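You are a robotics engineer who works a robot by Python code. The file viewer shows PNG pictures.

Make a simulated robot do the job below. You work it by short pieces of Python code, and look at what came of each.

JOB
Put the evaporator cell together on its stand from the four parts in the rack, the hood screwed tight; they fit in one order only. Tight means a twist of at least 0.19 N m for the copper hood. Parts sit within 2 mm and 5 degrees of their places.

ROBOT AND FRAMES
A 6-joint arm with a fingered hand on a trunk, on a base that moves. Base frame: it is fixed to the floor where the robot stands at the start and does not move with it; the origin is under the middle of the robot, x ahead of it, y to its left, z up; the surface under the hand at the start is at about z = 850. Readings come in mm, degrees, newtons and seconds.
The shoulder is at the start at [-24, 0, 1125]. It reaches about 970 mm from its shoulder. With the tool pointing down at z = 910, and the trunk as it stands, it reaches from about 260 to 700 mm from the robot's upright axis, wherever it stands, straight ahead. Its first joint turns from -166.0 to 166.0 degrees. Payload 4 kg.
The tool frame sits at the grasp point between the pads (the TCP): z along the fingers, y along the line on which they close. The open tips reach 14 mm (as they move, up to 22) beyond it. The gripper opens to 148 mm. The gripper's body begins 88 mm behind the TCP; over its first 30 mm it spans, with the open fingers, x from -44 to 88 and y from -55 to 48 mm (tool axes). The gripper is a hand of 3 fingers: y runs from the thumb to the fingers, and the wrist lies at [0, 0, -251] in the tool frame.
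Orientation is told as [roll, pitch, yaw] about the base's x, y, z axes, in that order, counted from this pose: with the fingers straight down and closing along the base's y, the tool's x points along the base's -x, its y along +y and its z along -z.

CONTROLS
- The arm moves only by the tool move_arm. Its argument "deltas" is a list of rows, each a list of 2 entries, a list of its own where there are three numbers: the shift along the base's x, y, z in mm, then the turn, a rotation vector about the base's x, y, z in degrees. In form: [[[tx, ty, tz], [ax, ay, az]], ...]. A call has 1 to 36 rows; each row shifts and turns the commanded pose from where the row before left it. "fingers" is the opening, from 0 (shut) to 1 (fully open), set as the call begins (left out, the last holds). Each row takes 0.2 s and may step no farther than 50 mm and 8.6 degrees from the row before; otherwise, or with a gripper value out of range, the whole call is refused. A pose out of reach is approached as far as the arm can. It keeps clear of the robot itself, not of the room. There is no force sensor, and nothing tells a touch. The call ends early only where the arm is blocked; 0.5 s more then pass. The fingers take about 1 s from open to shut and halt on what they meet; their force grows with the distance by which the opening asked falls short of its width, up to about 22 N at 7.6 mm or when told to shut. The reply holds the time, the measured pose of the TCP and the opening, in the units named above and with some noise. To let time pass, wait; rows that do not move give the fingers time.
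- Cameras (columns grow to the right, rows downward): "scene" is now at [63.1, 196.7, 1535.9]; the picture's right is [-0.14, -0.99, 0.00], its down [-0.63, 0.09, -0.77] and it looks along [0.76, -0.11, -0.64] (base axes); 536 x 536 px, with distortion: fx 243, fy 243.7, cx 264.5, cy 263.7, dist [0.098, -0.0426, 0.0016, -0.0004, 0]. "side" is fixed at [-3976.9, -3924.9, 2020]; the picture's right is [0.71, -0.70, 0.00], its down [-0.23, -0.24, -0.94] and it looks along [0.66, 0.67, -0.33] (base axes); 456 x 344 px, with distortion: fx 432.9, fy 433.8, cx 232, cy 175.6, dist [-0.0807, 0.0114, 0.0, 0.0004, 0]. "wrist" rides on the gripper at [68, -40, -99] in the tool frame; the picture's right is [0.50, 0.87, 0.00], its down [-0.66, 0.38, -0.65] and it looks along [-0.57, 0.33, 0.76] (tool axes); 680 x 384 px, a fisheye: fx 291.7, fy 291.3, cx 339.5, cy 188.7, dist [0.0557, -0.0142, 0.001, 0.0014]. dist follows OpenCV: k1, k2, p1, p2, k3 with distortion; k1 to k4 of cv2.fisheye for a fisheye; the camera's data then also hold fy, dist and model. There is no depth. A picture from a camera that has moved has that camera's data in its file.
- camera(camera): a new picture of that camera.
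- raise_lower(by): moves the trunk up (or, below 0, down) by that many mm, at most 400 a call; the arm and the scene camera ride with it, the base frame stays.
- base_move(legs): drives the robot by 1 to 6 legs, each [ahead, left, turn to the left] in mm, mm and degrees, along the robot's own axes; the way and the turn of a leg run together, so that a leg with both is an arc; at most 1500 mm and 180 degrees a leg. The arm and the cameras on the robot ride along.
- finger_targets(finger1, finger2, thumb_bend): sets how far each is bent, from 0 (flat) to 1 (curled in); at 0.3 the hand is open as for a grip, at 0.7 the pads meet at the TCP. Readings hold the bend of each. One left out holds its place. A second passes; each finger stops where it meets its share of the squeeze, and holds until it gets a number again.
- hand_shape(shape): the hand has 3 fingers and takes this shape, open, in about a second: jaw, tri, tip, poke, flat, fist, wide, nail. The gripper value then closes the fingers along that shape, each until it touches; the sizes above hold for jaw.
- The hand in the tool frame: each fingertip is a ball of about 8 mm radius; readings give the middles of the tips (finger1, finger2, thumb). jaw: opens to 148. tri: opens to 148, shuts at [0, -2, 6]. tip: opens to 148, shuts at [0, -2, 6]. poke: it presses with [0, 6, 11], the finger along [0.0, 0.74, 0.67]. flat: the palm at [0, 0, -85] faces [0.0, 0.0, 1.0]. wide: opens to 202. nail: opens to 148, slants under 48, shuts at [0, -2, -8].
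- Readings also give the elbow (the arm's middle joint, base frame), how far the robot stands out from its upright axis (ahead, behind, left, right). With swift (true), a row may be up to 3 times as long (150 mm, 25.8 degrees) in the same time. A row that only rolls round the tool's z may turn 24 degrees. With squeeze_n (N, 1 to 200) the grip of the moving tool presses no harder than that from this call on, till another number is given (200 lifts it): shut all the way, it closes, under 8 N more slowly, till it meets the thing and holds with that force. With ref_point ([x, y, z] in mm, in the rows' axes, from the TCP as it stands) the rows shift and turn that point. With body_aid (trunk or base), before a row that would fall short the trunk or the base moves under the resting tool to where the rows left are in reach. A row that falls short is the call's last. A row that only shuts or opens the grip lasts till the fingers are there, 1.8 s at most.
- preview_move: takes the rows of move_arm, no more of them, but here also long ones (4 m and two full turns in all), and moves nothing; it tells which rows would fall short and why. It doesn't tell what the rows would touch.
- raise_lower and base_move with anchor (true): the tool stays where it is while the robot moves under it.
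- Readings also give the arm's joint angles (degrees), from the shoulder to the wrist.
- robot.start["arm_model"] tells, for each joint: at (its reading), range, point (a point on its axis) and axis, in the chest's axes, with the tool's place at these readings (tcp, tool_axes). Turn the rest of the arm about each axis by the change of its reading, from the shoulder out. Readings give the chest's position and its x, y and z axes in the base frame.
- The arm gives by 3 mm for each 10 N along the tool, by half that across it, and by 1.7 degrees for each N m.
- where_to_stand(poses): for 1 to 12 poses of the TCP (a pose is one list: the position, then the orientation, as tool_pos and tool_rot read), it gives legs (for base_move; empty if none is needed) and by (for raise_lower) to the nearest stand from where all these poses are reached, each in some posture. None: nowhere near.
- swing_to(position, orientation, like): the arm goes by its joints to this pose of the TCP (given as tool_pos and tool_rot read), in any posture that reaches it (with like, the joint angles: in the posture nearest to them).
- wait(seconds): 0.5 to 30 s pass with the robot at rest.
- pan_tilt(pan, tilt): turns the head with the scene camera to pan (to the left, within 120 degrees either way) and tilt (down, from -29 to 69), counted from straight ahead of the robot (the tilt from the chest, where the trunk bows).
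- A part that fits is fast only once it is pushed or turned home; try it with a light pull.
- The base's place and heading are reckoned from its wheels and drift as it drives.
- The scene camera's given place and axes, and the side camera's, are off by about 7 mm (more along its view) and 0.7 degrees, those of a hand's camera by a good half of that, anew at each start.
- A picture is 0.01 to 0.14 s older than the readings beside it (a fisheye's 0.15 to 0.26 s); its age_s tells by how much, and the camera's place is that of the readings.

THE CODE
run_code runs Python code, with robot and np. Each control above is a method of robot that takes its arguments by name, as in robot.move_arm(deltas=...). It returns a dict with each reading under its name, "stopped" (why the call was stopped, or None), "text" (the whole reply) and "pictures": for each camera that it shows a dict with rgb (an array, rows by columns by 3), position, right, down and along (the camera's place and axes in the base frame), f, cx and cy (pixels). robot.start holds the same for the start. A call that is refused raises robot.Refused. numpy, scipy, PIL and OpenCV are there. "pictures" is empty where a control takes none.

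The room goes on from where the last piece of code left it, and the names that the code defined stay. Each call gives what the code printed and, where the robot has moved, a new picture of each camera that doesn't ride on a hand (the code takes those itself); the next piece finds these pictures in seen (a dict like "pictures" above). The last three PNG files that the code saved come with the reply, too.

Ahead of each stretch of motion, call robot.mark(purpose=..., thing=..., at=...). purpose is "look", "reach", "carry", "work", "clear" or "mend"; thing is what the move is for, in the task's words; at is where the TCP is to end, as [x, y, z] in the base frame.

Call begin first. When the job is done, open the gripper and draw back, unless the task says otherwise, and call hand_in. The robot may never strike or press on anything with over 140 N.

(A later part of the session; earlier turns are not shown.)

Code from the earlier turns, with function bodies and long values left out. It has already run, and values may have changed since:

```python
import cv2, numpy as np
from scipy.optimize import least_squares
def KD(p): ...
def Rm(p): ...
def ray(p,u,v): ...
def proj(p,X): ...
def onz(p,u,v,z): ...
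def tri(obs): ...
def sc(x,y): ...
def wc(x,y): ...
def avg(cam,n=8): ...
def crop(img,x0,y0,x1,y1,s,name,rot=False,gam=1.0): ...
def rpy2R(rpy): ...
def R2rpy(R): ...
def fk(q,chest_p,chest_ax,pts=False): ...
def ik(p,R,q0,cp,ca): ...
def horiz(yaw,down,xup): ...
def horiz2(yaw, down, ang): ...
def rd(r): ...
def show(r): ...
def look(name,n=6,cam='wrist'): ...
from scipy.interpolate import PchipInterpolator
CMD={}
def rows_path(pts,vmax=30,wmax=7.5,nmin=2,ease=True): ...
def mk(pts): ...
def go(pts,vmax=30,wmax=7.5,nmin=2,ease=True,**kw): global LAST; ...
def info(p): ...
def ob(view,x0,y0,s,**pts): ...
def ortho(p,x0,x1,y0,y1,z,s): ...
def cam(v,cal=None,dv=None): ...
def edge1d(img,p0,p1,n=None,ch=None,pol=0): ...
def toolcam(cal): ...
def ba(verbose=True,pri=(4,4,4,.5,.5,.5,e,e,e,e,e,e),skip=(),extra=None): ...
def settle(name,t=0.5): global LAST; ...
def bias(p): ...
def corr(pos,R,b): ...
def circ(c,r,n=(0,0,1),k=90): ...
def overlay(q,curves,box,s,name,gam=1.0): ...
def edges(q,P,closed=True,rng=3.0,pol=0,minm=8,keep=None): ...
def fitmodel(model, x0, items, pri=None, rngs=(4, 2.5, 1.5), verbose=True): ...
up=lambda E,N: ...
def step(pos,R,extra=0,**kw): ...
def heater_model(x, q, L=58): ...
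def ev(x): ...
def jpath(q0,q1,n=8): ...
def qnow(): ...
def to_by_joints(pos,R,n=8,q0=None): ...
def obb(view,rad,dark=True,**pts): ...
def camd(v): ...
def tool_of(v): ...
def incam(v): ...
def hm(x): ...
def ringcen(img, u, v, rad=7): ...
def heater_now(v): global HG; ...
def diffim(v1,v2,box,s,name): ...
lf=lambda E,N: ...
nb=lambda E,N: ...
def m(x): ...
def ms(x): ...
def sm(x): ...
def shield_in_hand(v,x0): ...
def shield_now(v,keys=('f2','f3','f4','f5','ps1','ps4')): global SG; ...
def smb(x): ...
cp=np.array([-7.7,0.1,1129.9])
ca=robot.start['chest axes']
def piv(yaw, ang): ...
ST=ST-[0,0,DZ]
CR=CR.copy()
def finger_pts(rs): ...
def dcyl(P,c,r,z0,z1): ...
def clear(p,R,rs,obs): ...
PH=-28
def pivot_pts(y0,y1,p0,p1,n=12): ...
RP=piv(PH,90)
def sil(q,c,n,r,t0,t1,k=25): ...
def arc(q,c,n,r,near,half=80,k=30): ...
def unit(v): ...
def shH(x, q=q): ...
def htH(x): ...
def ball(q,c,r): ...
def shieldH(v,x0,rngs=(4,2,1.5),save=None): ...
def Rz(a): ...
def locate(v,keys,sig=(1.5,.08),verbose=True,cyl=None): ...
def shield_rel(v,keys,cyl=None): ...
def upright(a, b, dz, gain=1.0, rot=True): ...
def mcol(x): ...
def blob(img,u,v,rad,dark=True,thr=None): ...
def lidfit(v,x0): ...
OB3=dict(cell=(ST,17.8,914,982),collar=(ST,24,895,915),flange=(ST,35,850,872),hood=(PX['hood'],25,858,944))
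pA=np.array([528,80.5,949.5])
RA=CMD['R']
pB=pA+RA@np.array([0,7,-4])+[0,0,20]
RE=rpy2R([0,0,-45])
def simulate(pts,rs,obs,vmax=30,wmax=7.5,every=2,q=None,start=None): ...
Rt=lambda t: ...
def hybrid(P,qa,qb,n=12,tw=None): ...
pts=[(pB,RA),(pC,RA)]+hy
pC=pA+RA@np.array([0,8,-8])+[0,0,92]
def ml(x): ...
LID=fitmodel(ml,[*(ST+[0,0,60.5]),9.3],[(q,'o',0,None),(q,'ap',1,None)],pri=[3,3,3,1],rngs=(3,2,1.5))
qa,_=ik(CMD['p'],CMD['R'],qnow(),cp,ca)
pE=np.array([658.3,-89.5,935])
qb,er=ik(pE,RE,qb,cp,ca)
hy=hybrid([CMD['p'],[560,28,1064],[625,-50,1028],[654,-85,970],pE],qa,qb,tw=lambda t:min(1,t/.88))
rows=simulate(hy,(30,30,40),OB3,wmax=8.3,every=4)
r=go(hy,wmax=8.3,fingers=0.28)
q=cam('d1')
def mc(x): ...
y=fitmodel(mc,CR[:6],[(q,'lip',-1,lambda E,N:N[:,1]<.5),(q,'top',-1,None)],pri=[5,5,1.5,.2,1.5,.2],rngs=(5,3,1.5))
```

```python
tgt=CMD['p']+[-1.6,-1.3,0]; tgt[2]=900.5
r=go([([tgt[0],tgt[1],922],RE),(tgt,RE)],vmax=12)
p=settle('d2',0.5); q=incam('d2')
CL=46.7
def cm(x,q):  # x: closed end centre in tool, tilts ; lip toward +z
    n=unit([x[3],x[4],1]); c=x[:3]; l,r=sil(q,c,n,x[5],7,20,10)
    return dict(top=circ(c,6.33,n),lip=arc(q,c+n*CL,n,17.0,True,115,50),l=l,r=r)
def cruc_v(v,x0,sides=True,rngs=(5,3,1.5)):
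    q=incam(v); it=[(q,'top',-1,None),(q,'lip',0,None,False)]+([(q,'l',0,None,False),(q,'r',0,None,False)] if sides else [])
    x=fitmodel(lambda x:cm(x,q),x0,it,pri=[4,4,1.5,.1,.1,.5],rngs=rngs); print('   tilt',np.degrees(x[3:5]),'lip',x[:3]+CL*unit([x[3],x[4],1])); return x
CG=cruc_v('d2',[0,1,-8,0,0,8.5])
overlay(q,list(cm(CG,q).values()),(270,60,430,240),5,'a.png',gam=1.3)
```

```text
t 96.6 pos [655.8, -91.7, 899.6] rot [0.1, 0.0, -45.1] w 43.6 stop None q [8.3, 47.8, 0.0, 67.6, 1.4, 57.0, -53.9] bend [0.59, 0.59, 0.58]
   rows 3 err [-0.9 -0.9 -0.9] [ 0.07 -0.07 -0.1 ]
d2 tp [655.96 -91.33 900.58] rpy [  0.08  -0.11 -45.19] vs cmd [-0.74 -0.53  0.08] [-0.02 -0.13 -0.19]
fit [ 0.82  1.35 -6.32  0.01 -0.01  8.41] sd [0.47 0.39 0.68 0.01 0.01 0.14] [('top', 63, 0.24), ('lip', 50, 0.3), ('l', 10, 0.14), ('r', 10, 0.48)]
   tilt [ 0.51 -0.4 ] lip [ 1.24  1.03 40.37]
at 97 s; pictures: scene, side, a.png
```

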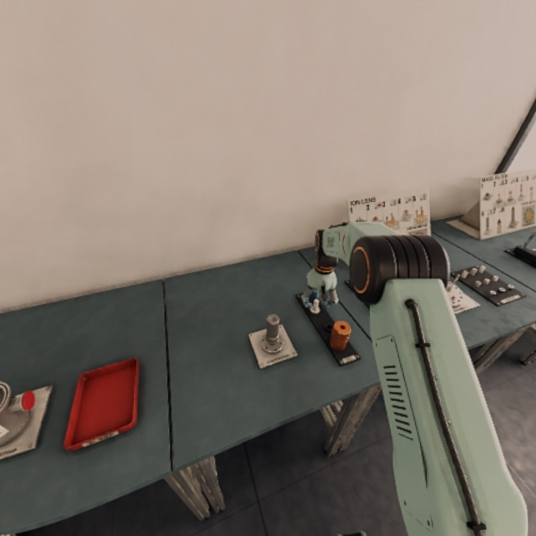

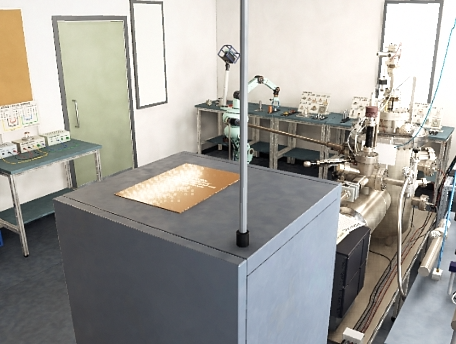

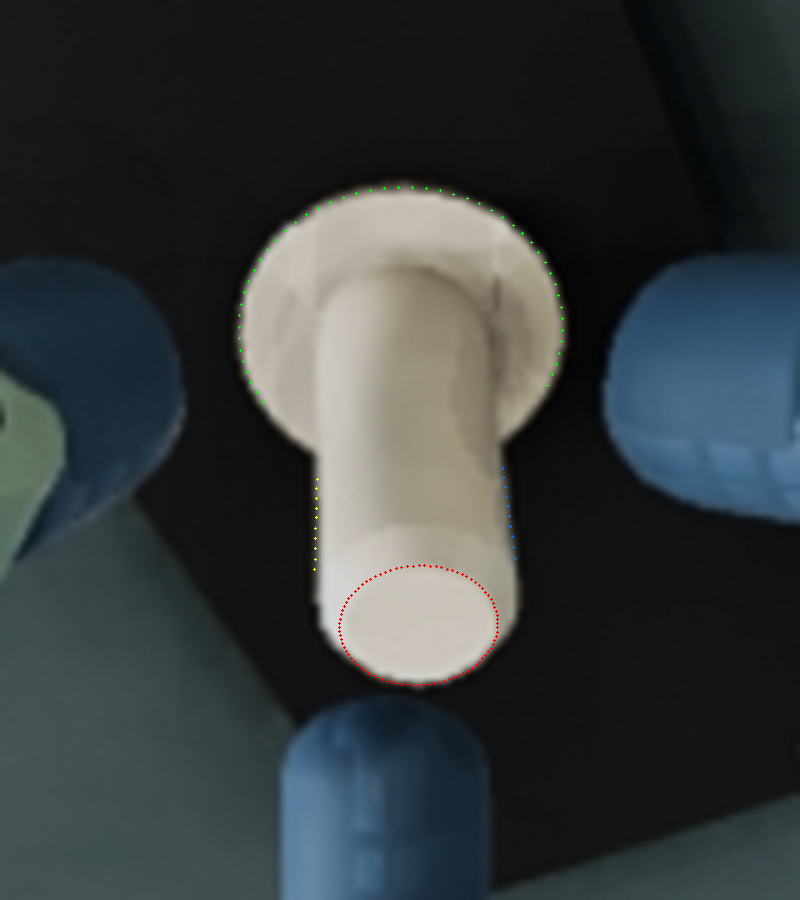

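```python
r=step(CMD['p']+[0,0,-1],CMD['R'],extra=5,fingers=0,squeeze_n=7)
p=settle('d3',0.6); print(LAST['fingertips'],LAST['grip_width'])
CG=cruc_v('d3',CG+[0,0,-1,0,0,0],sides=False); q=incam('d3')
overlay(q,list(cm(CG,q).values()),(270,60,430,240),5,'a.png',gam=1.3)
assert 9<LAST['grip_width']<20 and np.hypot(*np.degrees(CG[3:5]))<4
robot.mark(purpose='carry',thing='crucible',at=[540,90,1023])
r=go([(CMD['p']+[0,0,15],RE),(CMD['p']+[-3,5,45],RE)],vmax=14)
p=settle('d4',0.5); print(LAST['fingertips'],LAST['grip_width'])
CG=cruc_v('d4',CG,sides=False); q=incam('d4')
overlay(q,list(cm(CG,q).values()),(270,30,430,240),5,'b.png',gam=.8)
```

```text
t 98.7 pos [655.6, -91.5, 899.1] rot [0.1, 0.0, -45.1] w 12.9 stop None q [8.3, 47.8, 0.0, 67.7, 1.4, 56.9, -53.9] bend [0.67, 0.66, 0.67]
[[11.6, 7.4, 5.5], [-13.0, 8.6, 6.1], [0.3, -14.2, 5.5]]
d3 tp [656.54 -90.65 899.39] rpy [  0.17  -0.06 -45.11] vs cmd [-0.16  0.15 -0.11] [ 0.07 -0.16 -0.11]
[[11.6, 7.4, 5.5], [-12.3, 6.6, 5.0], [0.4, -14.1, 4.3]] 13.8
fit [-1.27  0.45 -6.88 -0.    0.    8.41] sd [0.41 0.31 0.57 0.01 0.01 0.5 ] [('top', 73, 0.16), ('lip', 37, 0.26)]
   tilt [-0.09  0.1 ] lip [-1.33  0.53 39.82]
t 100.7 pos [652.0, -86.9, 944.0] rot [0.1, 0.0, -45.1] w 13.7 stop None q [7.9, 43.6, 0.0, 68.1, 1.3, 60.7, -53.4] bend [0.67, 0.67, 0.66]
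   rows 5 err [-1.7 -1.1 -0.5] [ 0.07 -0.07 -0.1 ]
d4 tp [653.24 -86.54 943.93] rpy [  0.09  -0.06 -45.11] vs cmd [-0.46 -0.74 -0.57] [ 0.02 -0.11 -0.11]
[[11.6, 7.4, 5.5], [-13.2, 8.4, 4.7], [0.4, -14.1, 4.3]] 13.7
fit [-1.61  1.04 -6.58  0.02 -0.02  8.41] sd [0.4  0.3  0.55 0.01 0.01 0.5 ] [('top', 70, 0.18), ('lip', 37, 0.14)]
   tilt [ 1.31 -1.  ] lip [-0.54  0.23 40.1 ]
at 101 s; pictures: scene, side, a.png, b.png
```

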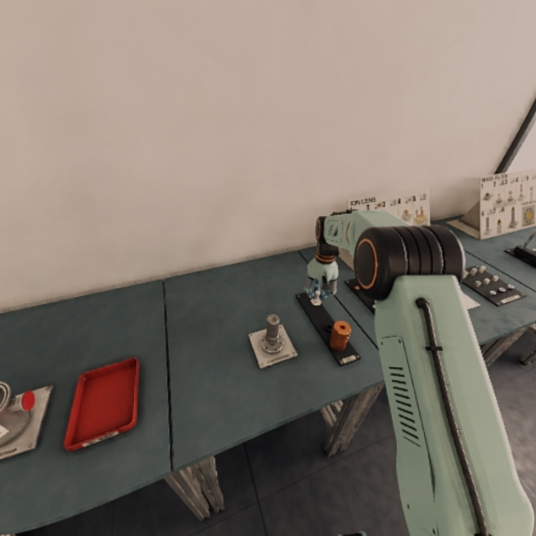

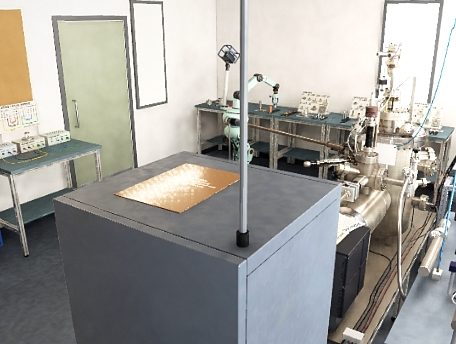

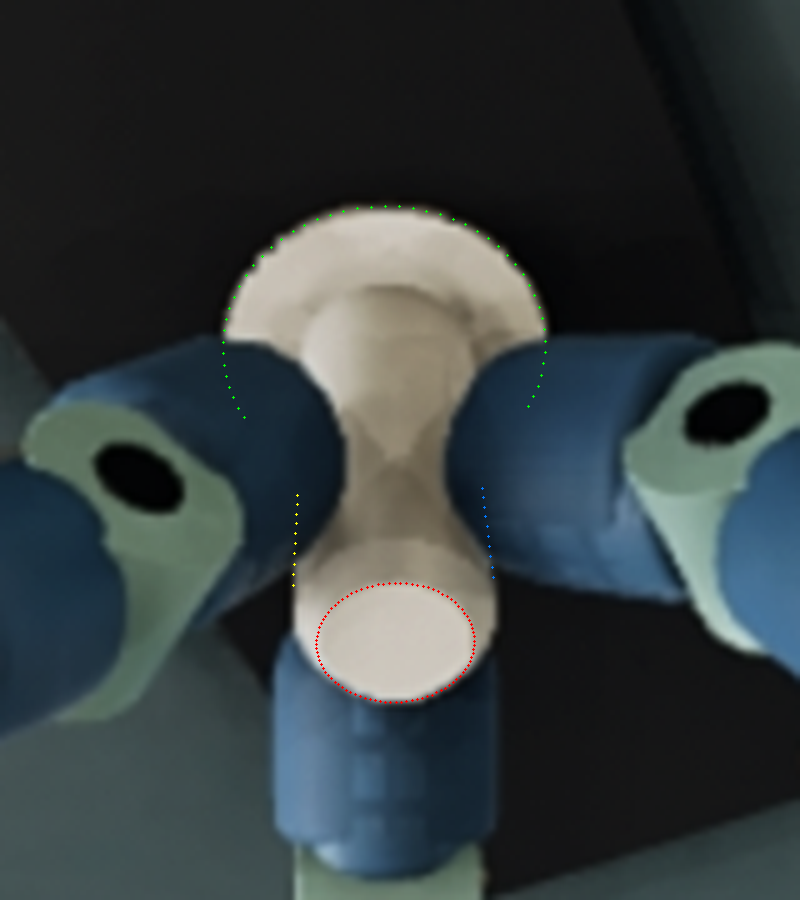

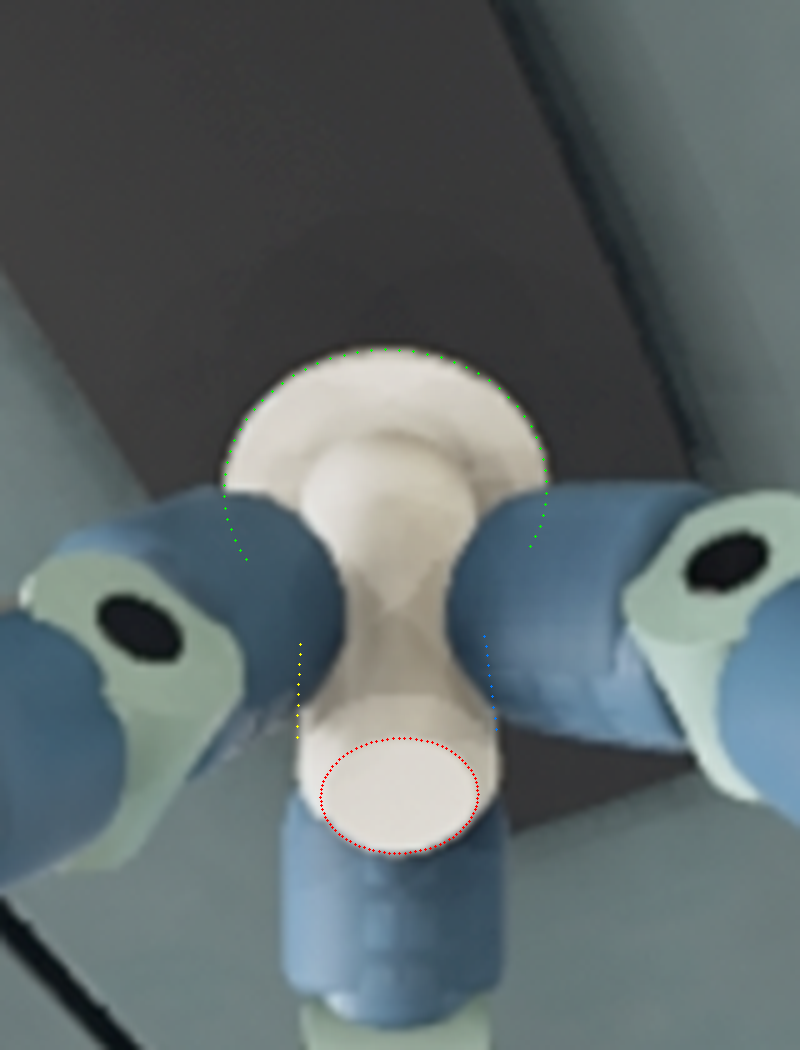

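```python
r=go([([625,-40,1010],RE),([560,65,1045],RE),([540.6,90.3,1032],RE)],vmax=32)
p=settle('d5',0.6)
tp,tR=locate('d5',['f2','f3','f4','f5','ps1','ps4']); CG=cruc_v('d5',CG,sides=False,rngs=(2,1.5))
n=unit([CG[3],CG[4],1]); a=tp+tR@CG[:3]-ST; b=tp+tR@(CG[:3]+n*CL)-ST; print('end',a,'lip',b)
q=incam('d5'); overlay(q,list(cm(CG,q).values()),(270,10,430,240),5,'a.png',gam=.9)
```

```text
t 103.8 pos [539.9, 89.7, 1033.5] rot [0.1, 0.0, -45.1] w 13.9 stop None q [-10.3, 20.9, 0.0, 94.1, -1.6, 57.4, -33.8] bend [0.67, 0.67, 0.66]
   rows 10 err [-0.7 -0.6  1.5] [ 0.07 -0.07 -0.1 ]
d5 tp [ 539.66   90.16 1033.53] rpy [  0.17  -0.09 -45.16] vs cmd [-0.94 -0.14  1.53] [ 0.06 -0.19 -0.16]
d5 dv [-0.43 -0.37 -1.78  0.01  0.    0.04] sd [0.27 0.24 0.55] {'f2': [-0.1, 0.0], 'f3': [-0.0, 0.1], 'f4': [-0.0, -0.0], 'f5': [-0.1, 0.0], 'ps1': [0.2, 0.0], 'ps4': [0.1, -0.1]}
  true tool [ 539.23   89.79 1031.74] vs cmd [-1.37 -0.51 -0.26]
fit [-1.33  0.77 -6.94  0.02 -0.02  8.41] sd [0.41 0.3  0.57 0.01 0.01 0.5 ] [('top', 71, 0.14), ('lip', 35, 0.15)]
   tilt [ 1.42 -1.05] lip [-0.17 -0.09 39.74]
end [  0.39  -1.32 117.74] lip [-0.89 -1.05 71.06]
at 104 s; pictures: scene, side, a.png
```

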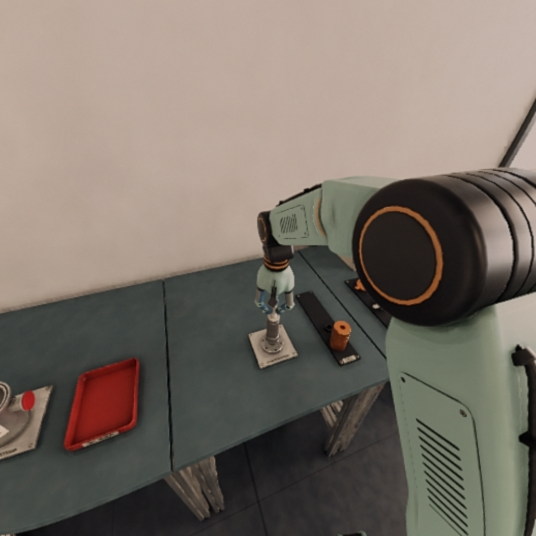

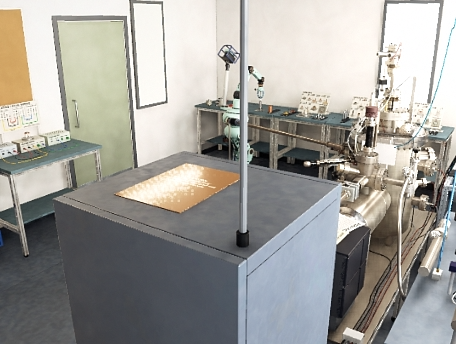

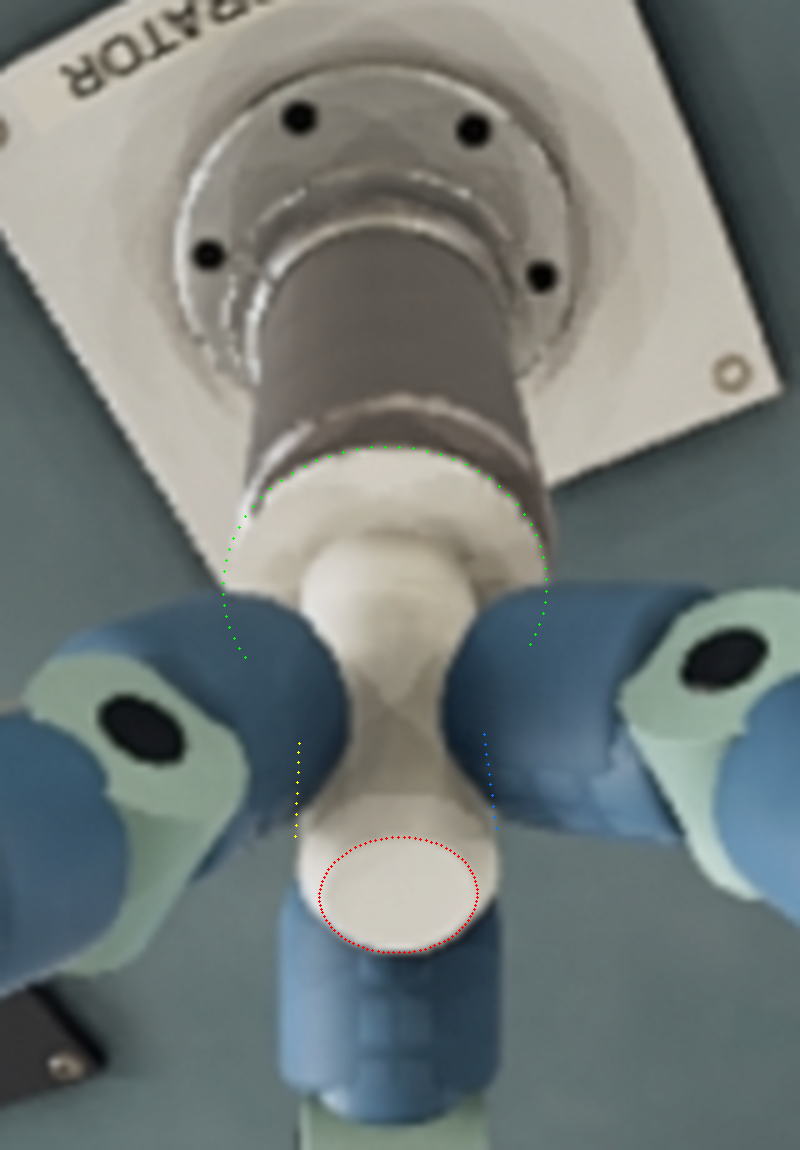

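```python
p1,R1=upright(a,b,-4)
r=go([(p1,R1),(p1+[0,0,-6],R1)],vmax=2.5,ease=False)
p=settle('d6',0.5)
tp,tR=locate('d6',['f2','f3','f4','f5','ps1','ps4']); CG=cruc_v('d6',CG,sides=False,rngs=(2,1.5))
n=unit([CG[3],CG[4],1]); a=tp+tR@CG[:3]-ST; b=tp+tR@(CG[:3]+n*CL)-ST; print('end',a,'lip',b)
q=incam('d6'); overlay(q,list(cm(CG,q).values()),(270,10,430,240),5,'a.png',gam=.9)
```

```text
t 105.7 pos [539.3, 90.7, 1023.2] rot [0.9, -1.3, -45.1] w 13.9 stop None q [-10.7, 20.9, 0.0, 95.9, -2.3, 54.2, -33.0] bend [0.67, 0.67, 0.66]
   rows 5 err [-1.1  -0.88  1.19] [ 0.04  0.01 -0.09]
d6 tp [ 539.17   90.7  1022.47] rpy [  1.1   -1.23 -45.16] vs cmd [-1.23 -0.88  0.45] [ 0.24 -0.09 -0.15]
d6 dv [ 0.55  0.75 -0.82  0.   -0.    0.03] sd [0.24 0.23 0.41] {'f2': [0.0, 0.1], 'f3': [-0.1, 0.0], 'f4': [-0.0, -0.0], 'f5': [0.1, -0.0], 'ps1': [0.1, -0.0], 'ps4': [-0.0, -0.1]}
  true tool [ 539.72   91.45 1021.65] vs cmd [-0.68 -0.13 -0.37]
fit [-1.52  0.96 -6.78  0.02 -0.02  8.41] sd [0.41 0.31 0.58 0.01 0.01 0.5 ] [('top', 71, 0.18), ('lip', 35, 0.19)]
   tilt [ 1.38 -1.21] lip [-0.4  -0.02 39.9 ]
end [  0.98   0.36 107.53] lip [ 0.83  0.39 60.83]
at 106 s; pictures: scene, side, a.png
```

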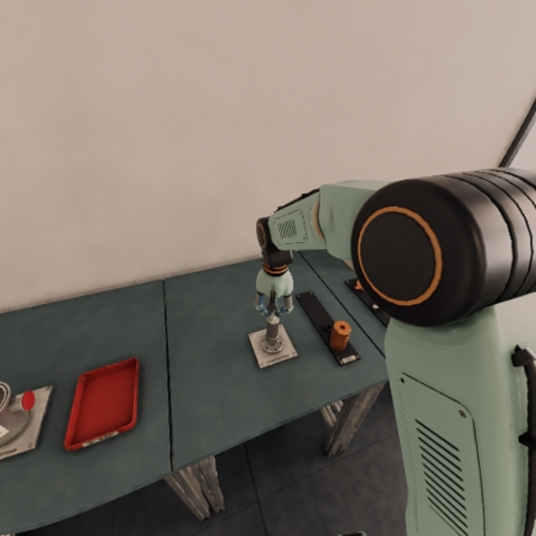

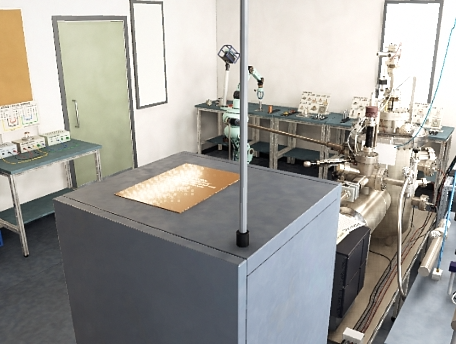

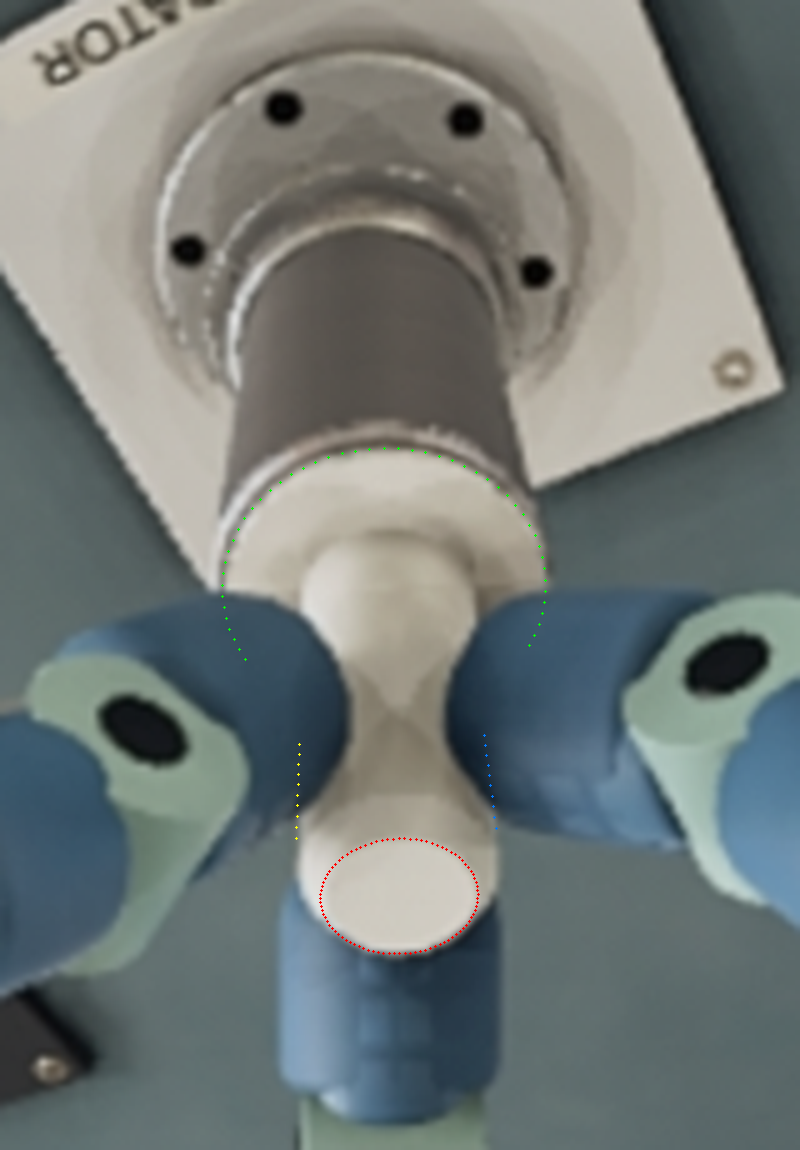

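```python
r=go([(CMD['p']+[-0.3,0,-0.9],CMD['R'])],vmax=2,nmin=1,ease=False)
robot.mark(purpose='reach',thing='crucible',at=[542,106,998])
r=step(CMD['p'],CMD['R'],extra=2,fingers=0.70)
p=settle('d7',0.5)
tp,tR=locate('d7',['f2','f3','f4','f5','ps1','ps4']); CG=cruc_v('d7',CG,sides=False,rngs=(3,2,1.5))
n=unit([CG[3],CG[4],1]); a=tp+tR@CG[:3]-ST; b=tp+tR@(CG[:3]+n*CL)-ST; print('end',a,'lip',b)
q=incam('d7'); overlay(q,list(cm(CG,q).values()),(270,10,430,240),4,'a.png',gam=.9)
CAX=ST+(a+b)/2; CAX[2]=0
OB4=dict(cruc=(CAX,9,981,1029),lip=(CAX,17,981,983.5),**OB3)
pP=CAX+[0,0,998]-RP@np.array([0,-24,5.5])
pts=pivot_pts(-45,PH,CMD['p'].copy(),pP)
rows=simulate(pts,(60,60,60),OB4,wmax=7); print(robot.preview_move(deltas=rows)['text'])
```

```text
t 106.7 pos [538.8, 91.4, 1021.0] rot [1.0, -1.3, -45.1] w 13.9 stop None q [-10.7, 21.0, 0.0, 96.0, -2.3, 54.1, -33.0] bend [0.67, 0.67, 0.66]
   rows 1 err [-1.3  -0.18 -0.11] [ 0.11 -0.06 -0.09]
t 108.7 pos [538.7, 91.4, 1021.0] rot [1.0, -1.3, -45.1] w 102.7 stop None q [-10.7, 21.0, 0.0, 96.0, -2.3, 54.1, -33.0] bend [0.42, 0.42, 0.42]
[[51.9, 29.5, 5.4], [-51.9, 29.5, 6.1], [-0.1, -60.4, 6.2]]
d7 tp [ 540.2    90.38 1020.43] rpy [  0.96  -1.2  -45.07] vs cmd [ 0.1  -1.2  -0.68] [ 0.15  0.03 -0.06]
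d7 dv [-0.06  1.22  0.12  0.03 -0.01 -0.01] sd [0.24 0.24 0.42] {'f2': [-0.0, 0.0], 'f3': [-0.1, 0.0], 'f4': [-0.0, 0.0], 'f5': [-0.0, 0.0], 'ps1': [0.1, -0.1], 'ps4': [0.1, 0.0]}
  true tool [ 540.13   91.6  1020.55] vs cmd [ 0.04  0.02 -0.56]
fit [-1.32  0.81 -7.52  0.04 -0.03  8.41] sd [0.54 0.44 0.73 0.01 0.01 0.5 ] [('top', 52, 0.19), ('lip', 43, 0.38)]
   tilt [ 2.33 -1.52] lip [ 0.58 -0.43 39.13]
end [  1.14   0.56 107.17] lip [ 0.17  0.91 60.48]
0 [ 540.   92. 1020.] [-12.  21.   0.  97.  -5.  53. -31.] {'cruc': 39.9, 'lip': 41.3, 'cell': 41.3, 'collar': 92.8, 'flange': 131.3, 'hood': 144.3, 'table': 150.8}
2 [ 541.   96. 1017.] [-17.  19.   0. 103. -22.  45. -16.] {'cruc': 37.2, 'lip': 35.7, 'cell': 35.9, 'collar': 80.2, 'flange': 117.9, 'hood': 143.7, 'table': 137.1}
4 [ 542.   99. 1014.] [-23.  18.   0. 110. -47.  41.   7.] {'cruc': 33.6, 'lip': 31.8, 'cell': 31.6, 'collar': 66.8, 'flange': 103.7, 'hood': 143.2, 'table': 122.9}
6 [ 544.  103. 1010.] [-29.  19.   0. 117. -73.  43.  33.] {'cruc': 30.0, 'lip': 28.9, 'cell': 28.4, 'collar': 54.4, 'flange': 90.8, 'hood': 143.1, 'table': 110.4}
8 [ 545.  106. 1007.] [-33.  23.   0. 122. -93.  53.  54.] {'cruc': 26.3, 'lip': 24.5, 'cell': 23.9, 'collar': 44.0, 'flange': 80.0, 'hood': 143.7, 'table': 100.0}
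10 [ 546.  110. 1003.] [ -36.   30.    0.  125. -106.   67.   69.] {'cruc': 22.5, 'lip': 20.1, 'cell': 19.6, 'collar': 36.6, 'flange': 72.0, 'hood': 144.7, 'table': 92.2}
12 [ 547.  113. 1000.] [ -36.   39.    0.  125. -113.   83.   79.] {'cruc': 18.6, 'lip': 15.8, 'cell': 15.4, 'collar': 33.3, 'flange': 67.3, 'hood': 146.2, 'table': 70.0}
14 [547. 115. 998.] [ -36.   44.    0.  124. -116.   92.   83.] {'cruc': 16.5, 'lip': 13.4, 'cell': 13.0, 'collar': 33.3, 'flange': 63.8, 'hood': 147.2, 'table': 54.0}
every row is in reach
fingertips at the last pose, as now bent (base frame): [[565.0, 139.0, 947.0], [565.0, 139.0, 1051.0], [523.0, 59.0, 999.0]]
at 109 s; pictures: scene, side, a.png
```

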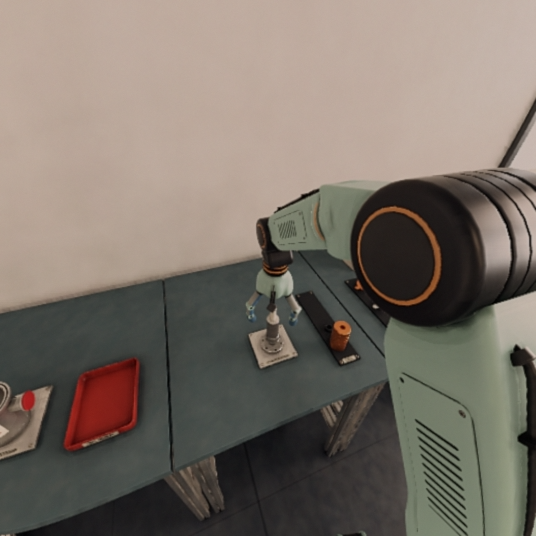

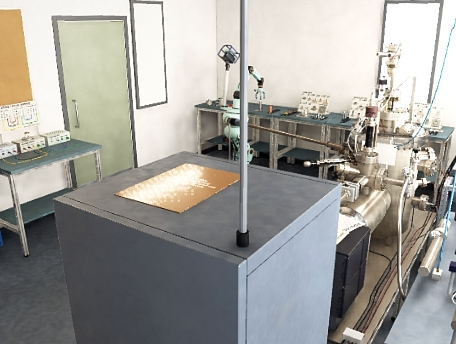

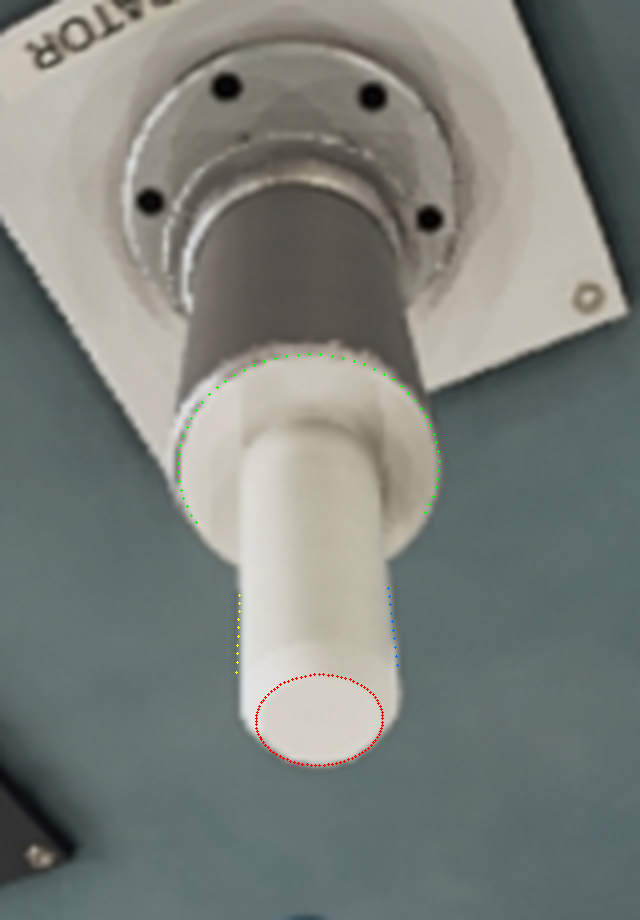

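```python
r=go(pts,vmax=30,wmax=7)
p=settle('d8',0.6); q=incam('d8')
def cH(x,q,t0=5,t1=36):  # x: lip's inner face centre in tool (lip at +x), tilts, r at lip, r near end
    n=unit([-1,x[3],x[4]]); c=x[:3]; ts=np.linspace(t0,t1,20); L=[];Rr=[]
    for t in ts:
        l,r=sil(q,c+n*t,n,x[5]+(x[6]-x[5])*t/40,0,0,1); L.append(l[0]); Rr.append(r[0])
    return dict(l=np.array(L),r=np.array(Rr),tip=arc(q,c+n*x[7],n,6.33,True,60),sh=arc(q,c+n*(x[7]-4.5),n,x[6],True,70),lip=circ(c,17,n),face=circ(c-n*2,17,n))
tp,tR=p['tp'],p['tR']; exp=tR.T@(CAX+[0,0,983]-tp); print(exp)
x0=[*exp,0,0,9.1,8.4,45.5]
overlay(q,list(cH(np.array(x0),q).values()),(230,40,420,230),6,'a.png',gam=1.5)
crop(p['rgb'],230,40,420,230,6,'b.png',gam=2)
```

```text
t 112.7 pos [544.7, 114.8, 999.9] rot [179.7, -89.9, 152.5] w 103.2 stop None q [-36.5, 43.6, 0.0, 125.0, -116.3, 91.9, 83.3] bend [0.42, 0.42, 0.42]
   rows 15 err [-2.67 -0.41  1.9 ] [-0.05 -0.09  0.2 ]
d8 tp [546.09 115.6  999.15] rpy [-75.18 -89.95  47.34] vs cmd [-1.28  0.39  1.15] [-0.04  0.03  0.16]
[ 16.16 -23.75   6.75]
at 113 s; pictures: scene, side, a.png, b.png
```

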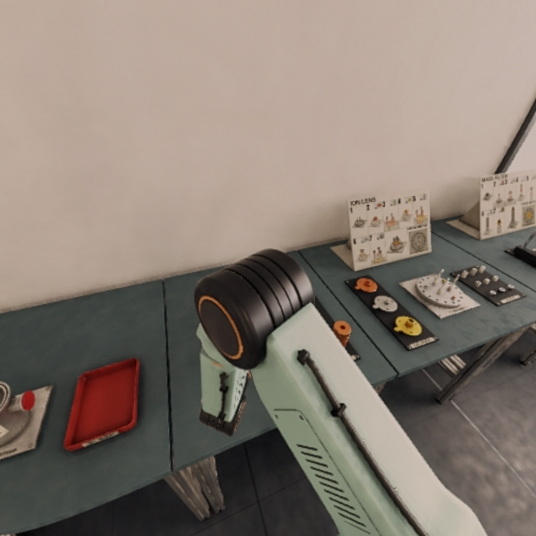

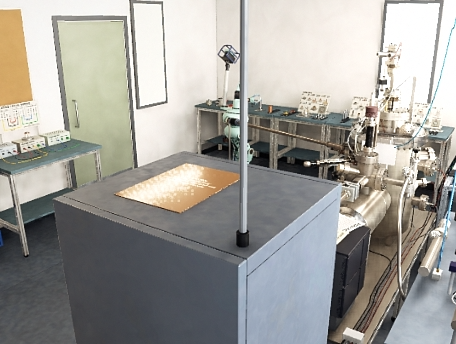

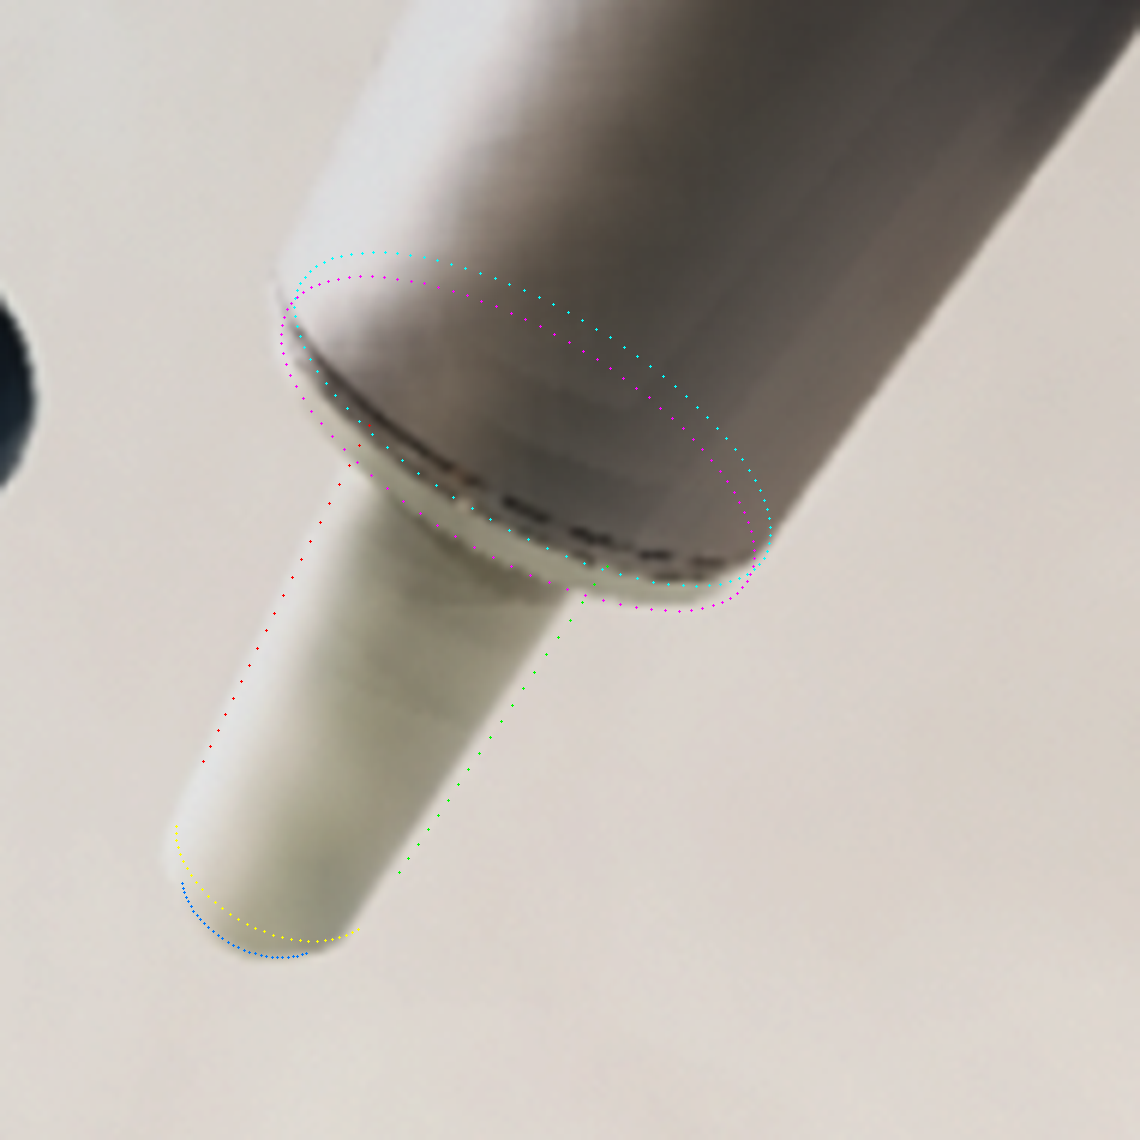

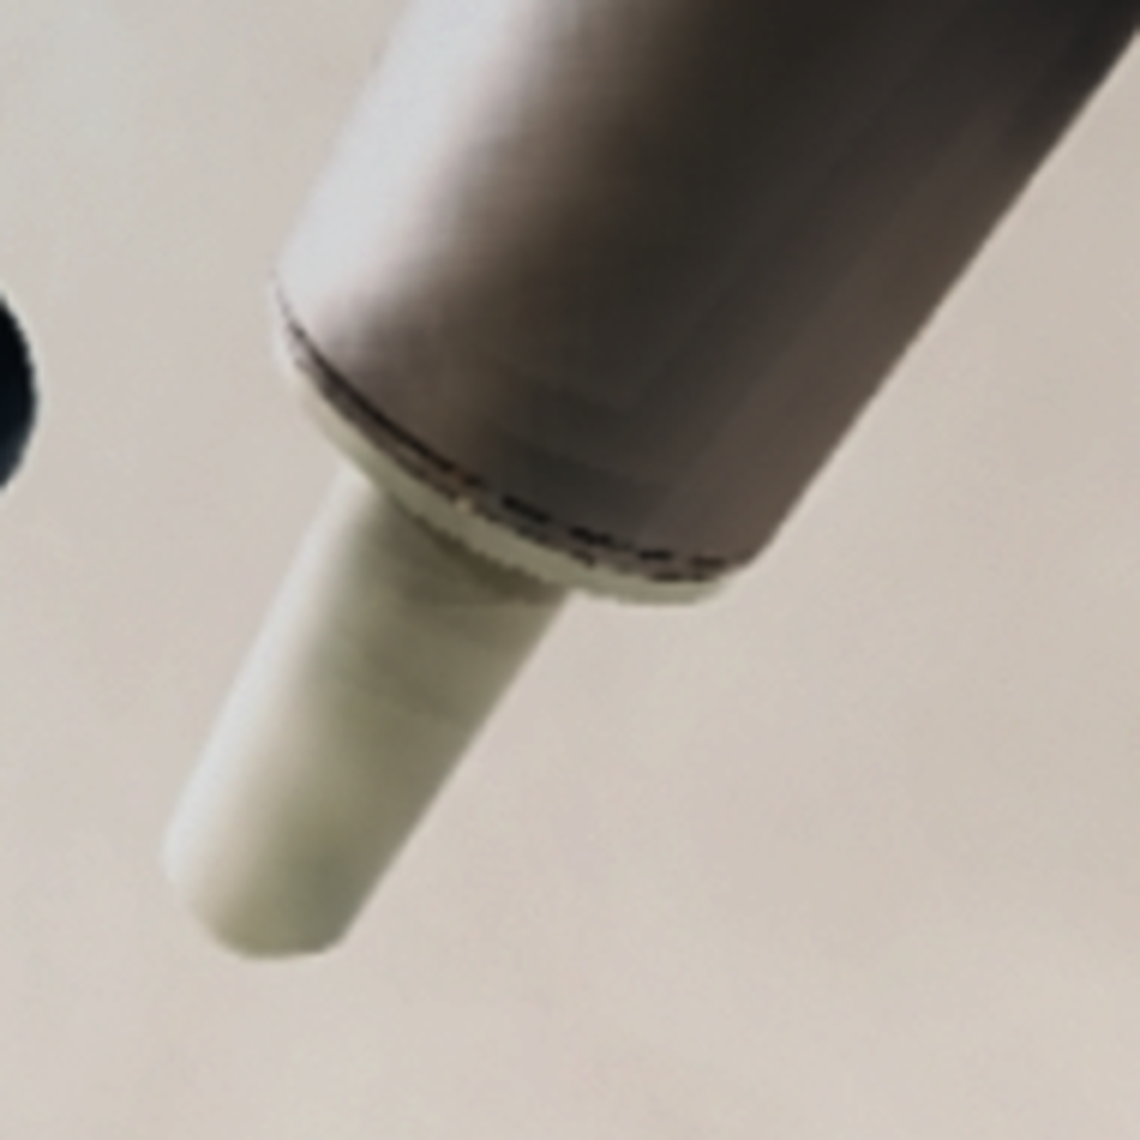

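```python
def cfit(v,x0,items=('l','r','tip'),pri=(1.5,3,3,.01,.01,.3,.3,.5),rngs=(4,2,1.5),t0=8,t1=38):
    q=incam(v)
    x=fitmodel(lambda x:cH(x,q,t0,t1),x0,[(q,k,0,None,False) for k in items],pri=pri,rngs=rngs); print('   tilt',np.degrees(x[3:5]),'tip',x[:3]+x[7]*unit([-1,x[3],x[4]])); return x
CH=cfit('d8',x0)
r=robot.finger_targets(finger1=0.73,thumb_bend=0.485); show(r); print(r['fingertips'])
r=robot.wait(seconds=1.5); print(r['fingertips'],r['bend'])
p=settle('d9',1.0); print(LAST['fingertips'],LAST['bend'])
q=incam('d9'); CH=cfit('d9',CH)
overlay(q,list(cH(CH,q).values())[:3]+[np.vstack([ball(q,c,8) for c in LAST['fingertips']])],(180,40,480,290),4,'a.png',gam=1.0)
```

```text
fit [ 15.83 -24.75   6.64   0.    -0.     9.01   8.28  45.54] sd [1.63 0.63 1.73 0.01 0.01 0.42 0.34 0.51] [('l', 0, nan), ('r', 20, 0.04), ('tip', 18, 0.1)]
   tilt [ 0.25 -0.06] tip [-29.7  -24.55   6.59]
t 114.5 pos [544.8, 115.1, 999.8] rot [-2.6, -89.9, -25.3] w 68.4 stop None q [-36.5, 43.5, 0.0, 125.0, -116.2, 91.6, 83.1] bend [0.48, 0.42, 0.48]
[[40.5, 23.9, 7.6], [-51.9, 29.5, 6.1], [0.6, -49.1, 6.0]]
[[27.2, 14.8, 7.6], [-51.9, 29.5, 6.1], [0.6, -49.1, 6.0]] [0.57, 0.42, 0.48]
d9 tp [546.1  115.6  999.13] rpy [-71.16 -89.95  43.32] vs cmd [-1.27  0.39  1.13] [-0.04  0.04  0.16]
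[[16.6, 10.6, 6.9], [-51.9, 29.5, 6.1], [0.6, -49.1, 6.0]] [0.64, 0.42, 0.48]
fit [ 15.47 -24.17   7.19   0.    -0.     8.66   8.07  45.58] sd [1.77 0.39 1.87 0.01 0.01 0.32 0.34 0.52] [('l', 8, 0.69), ('r', 20, 0.11), ('tip', 19, 0.15)]
   tilt [ 0.08 -0.04] tip [-30.11 -24.1    7.16]
at 117 s; pictures: scene, side, a.png
```

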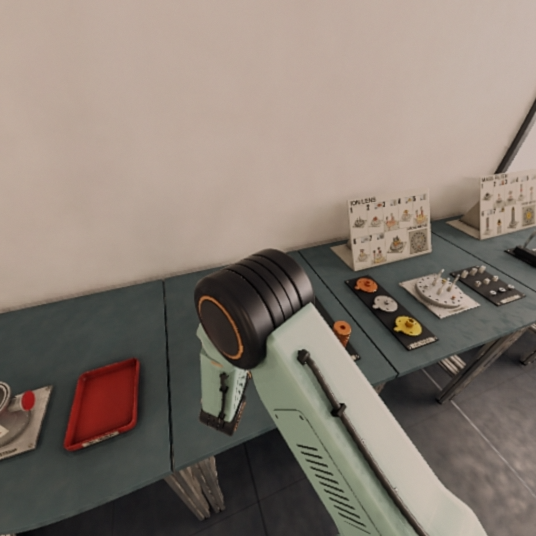

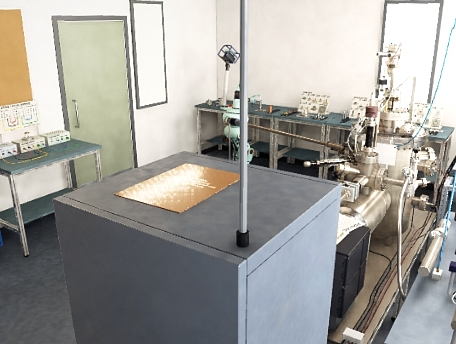

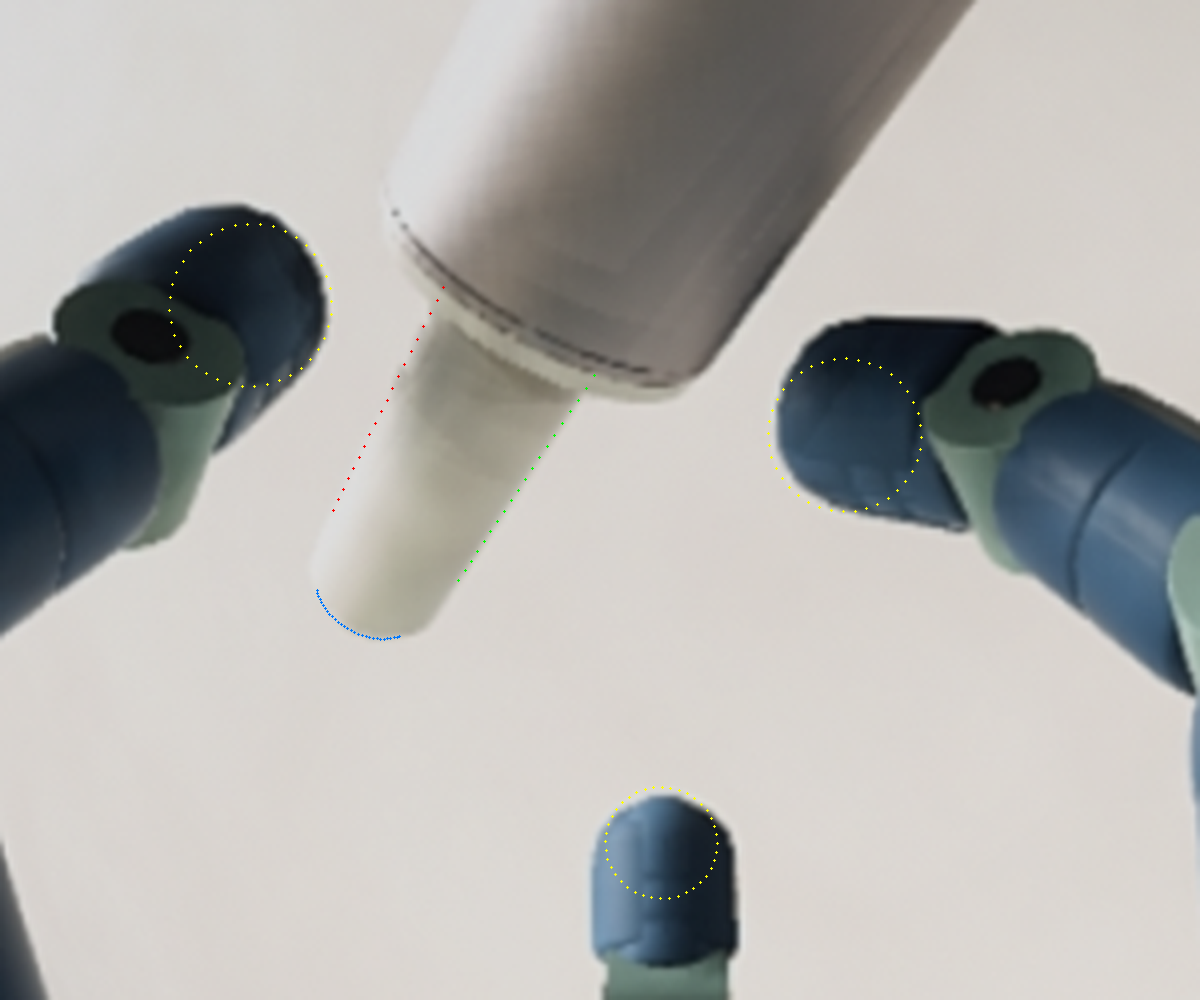

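```python
r=robot.wait(seconds=1.5); print(r['fingertips'],r['bend'])
p=settle('d9',0.7); print(LAST['fingertips'],LAST['bend'])
q=incam('d9')
overlay(q,list(cH(CH,q).values())[:3]+[np.vstack([ball(q,c,8) for c in LAST['fingertips']])],(180,40,480,290),4,'a.png',gam=.8)
```

```text
[[1.9, 1.4, 2.0], [-51.9, 29.5, 6.1], [0.6, -49.1, 6.0]] [0.73, 0.42, 0.48]
d9 tp [546.1  115.61 999.13] rpy [-70.13 -89.94  42.3 ] vs cmd [-1.27  0.4   1.13] [-0.04  0.04  0.16]
[[1.9, 1.4, 2.0], [-51.9, 29.5, 6.1], [0.6, -49.1, 6.0]] [0.73, 0.42, 0.48]
at 119 s; pictures: scene, side, a.png
```

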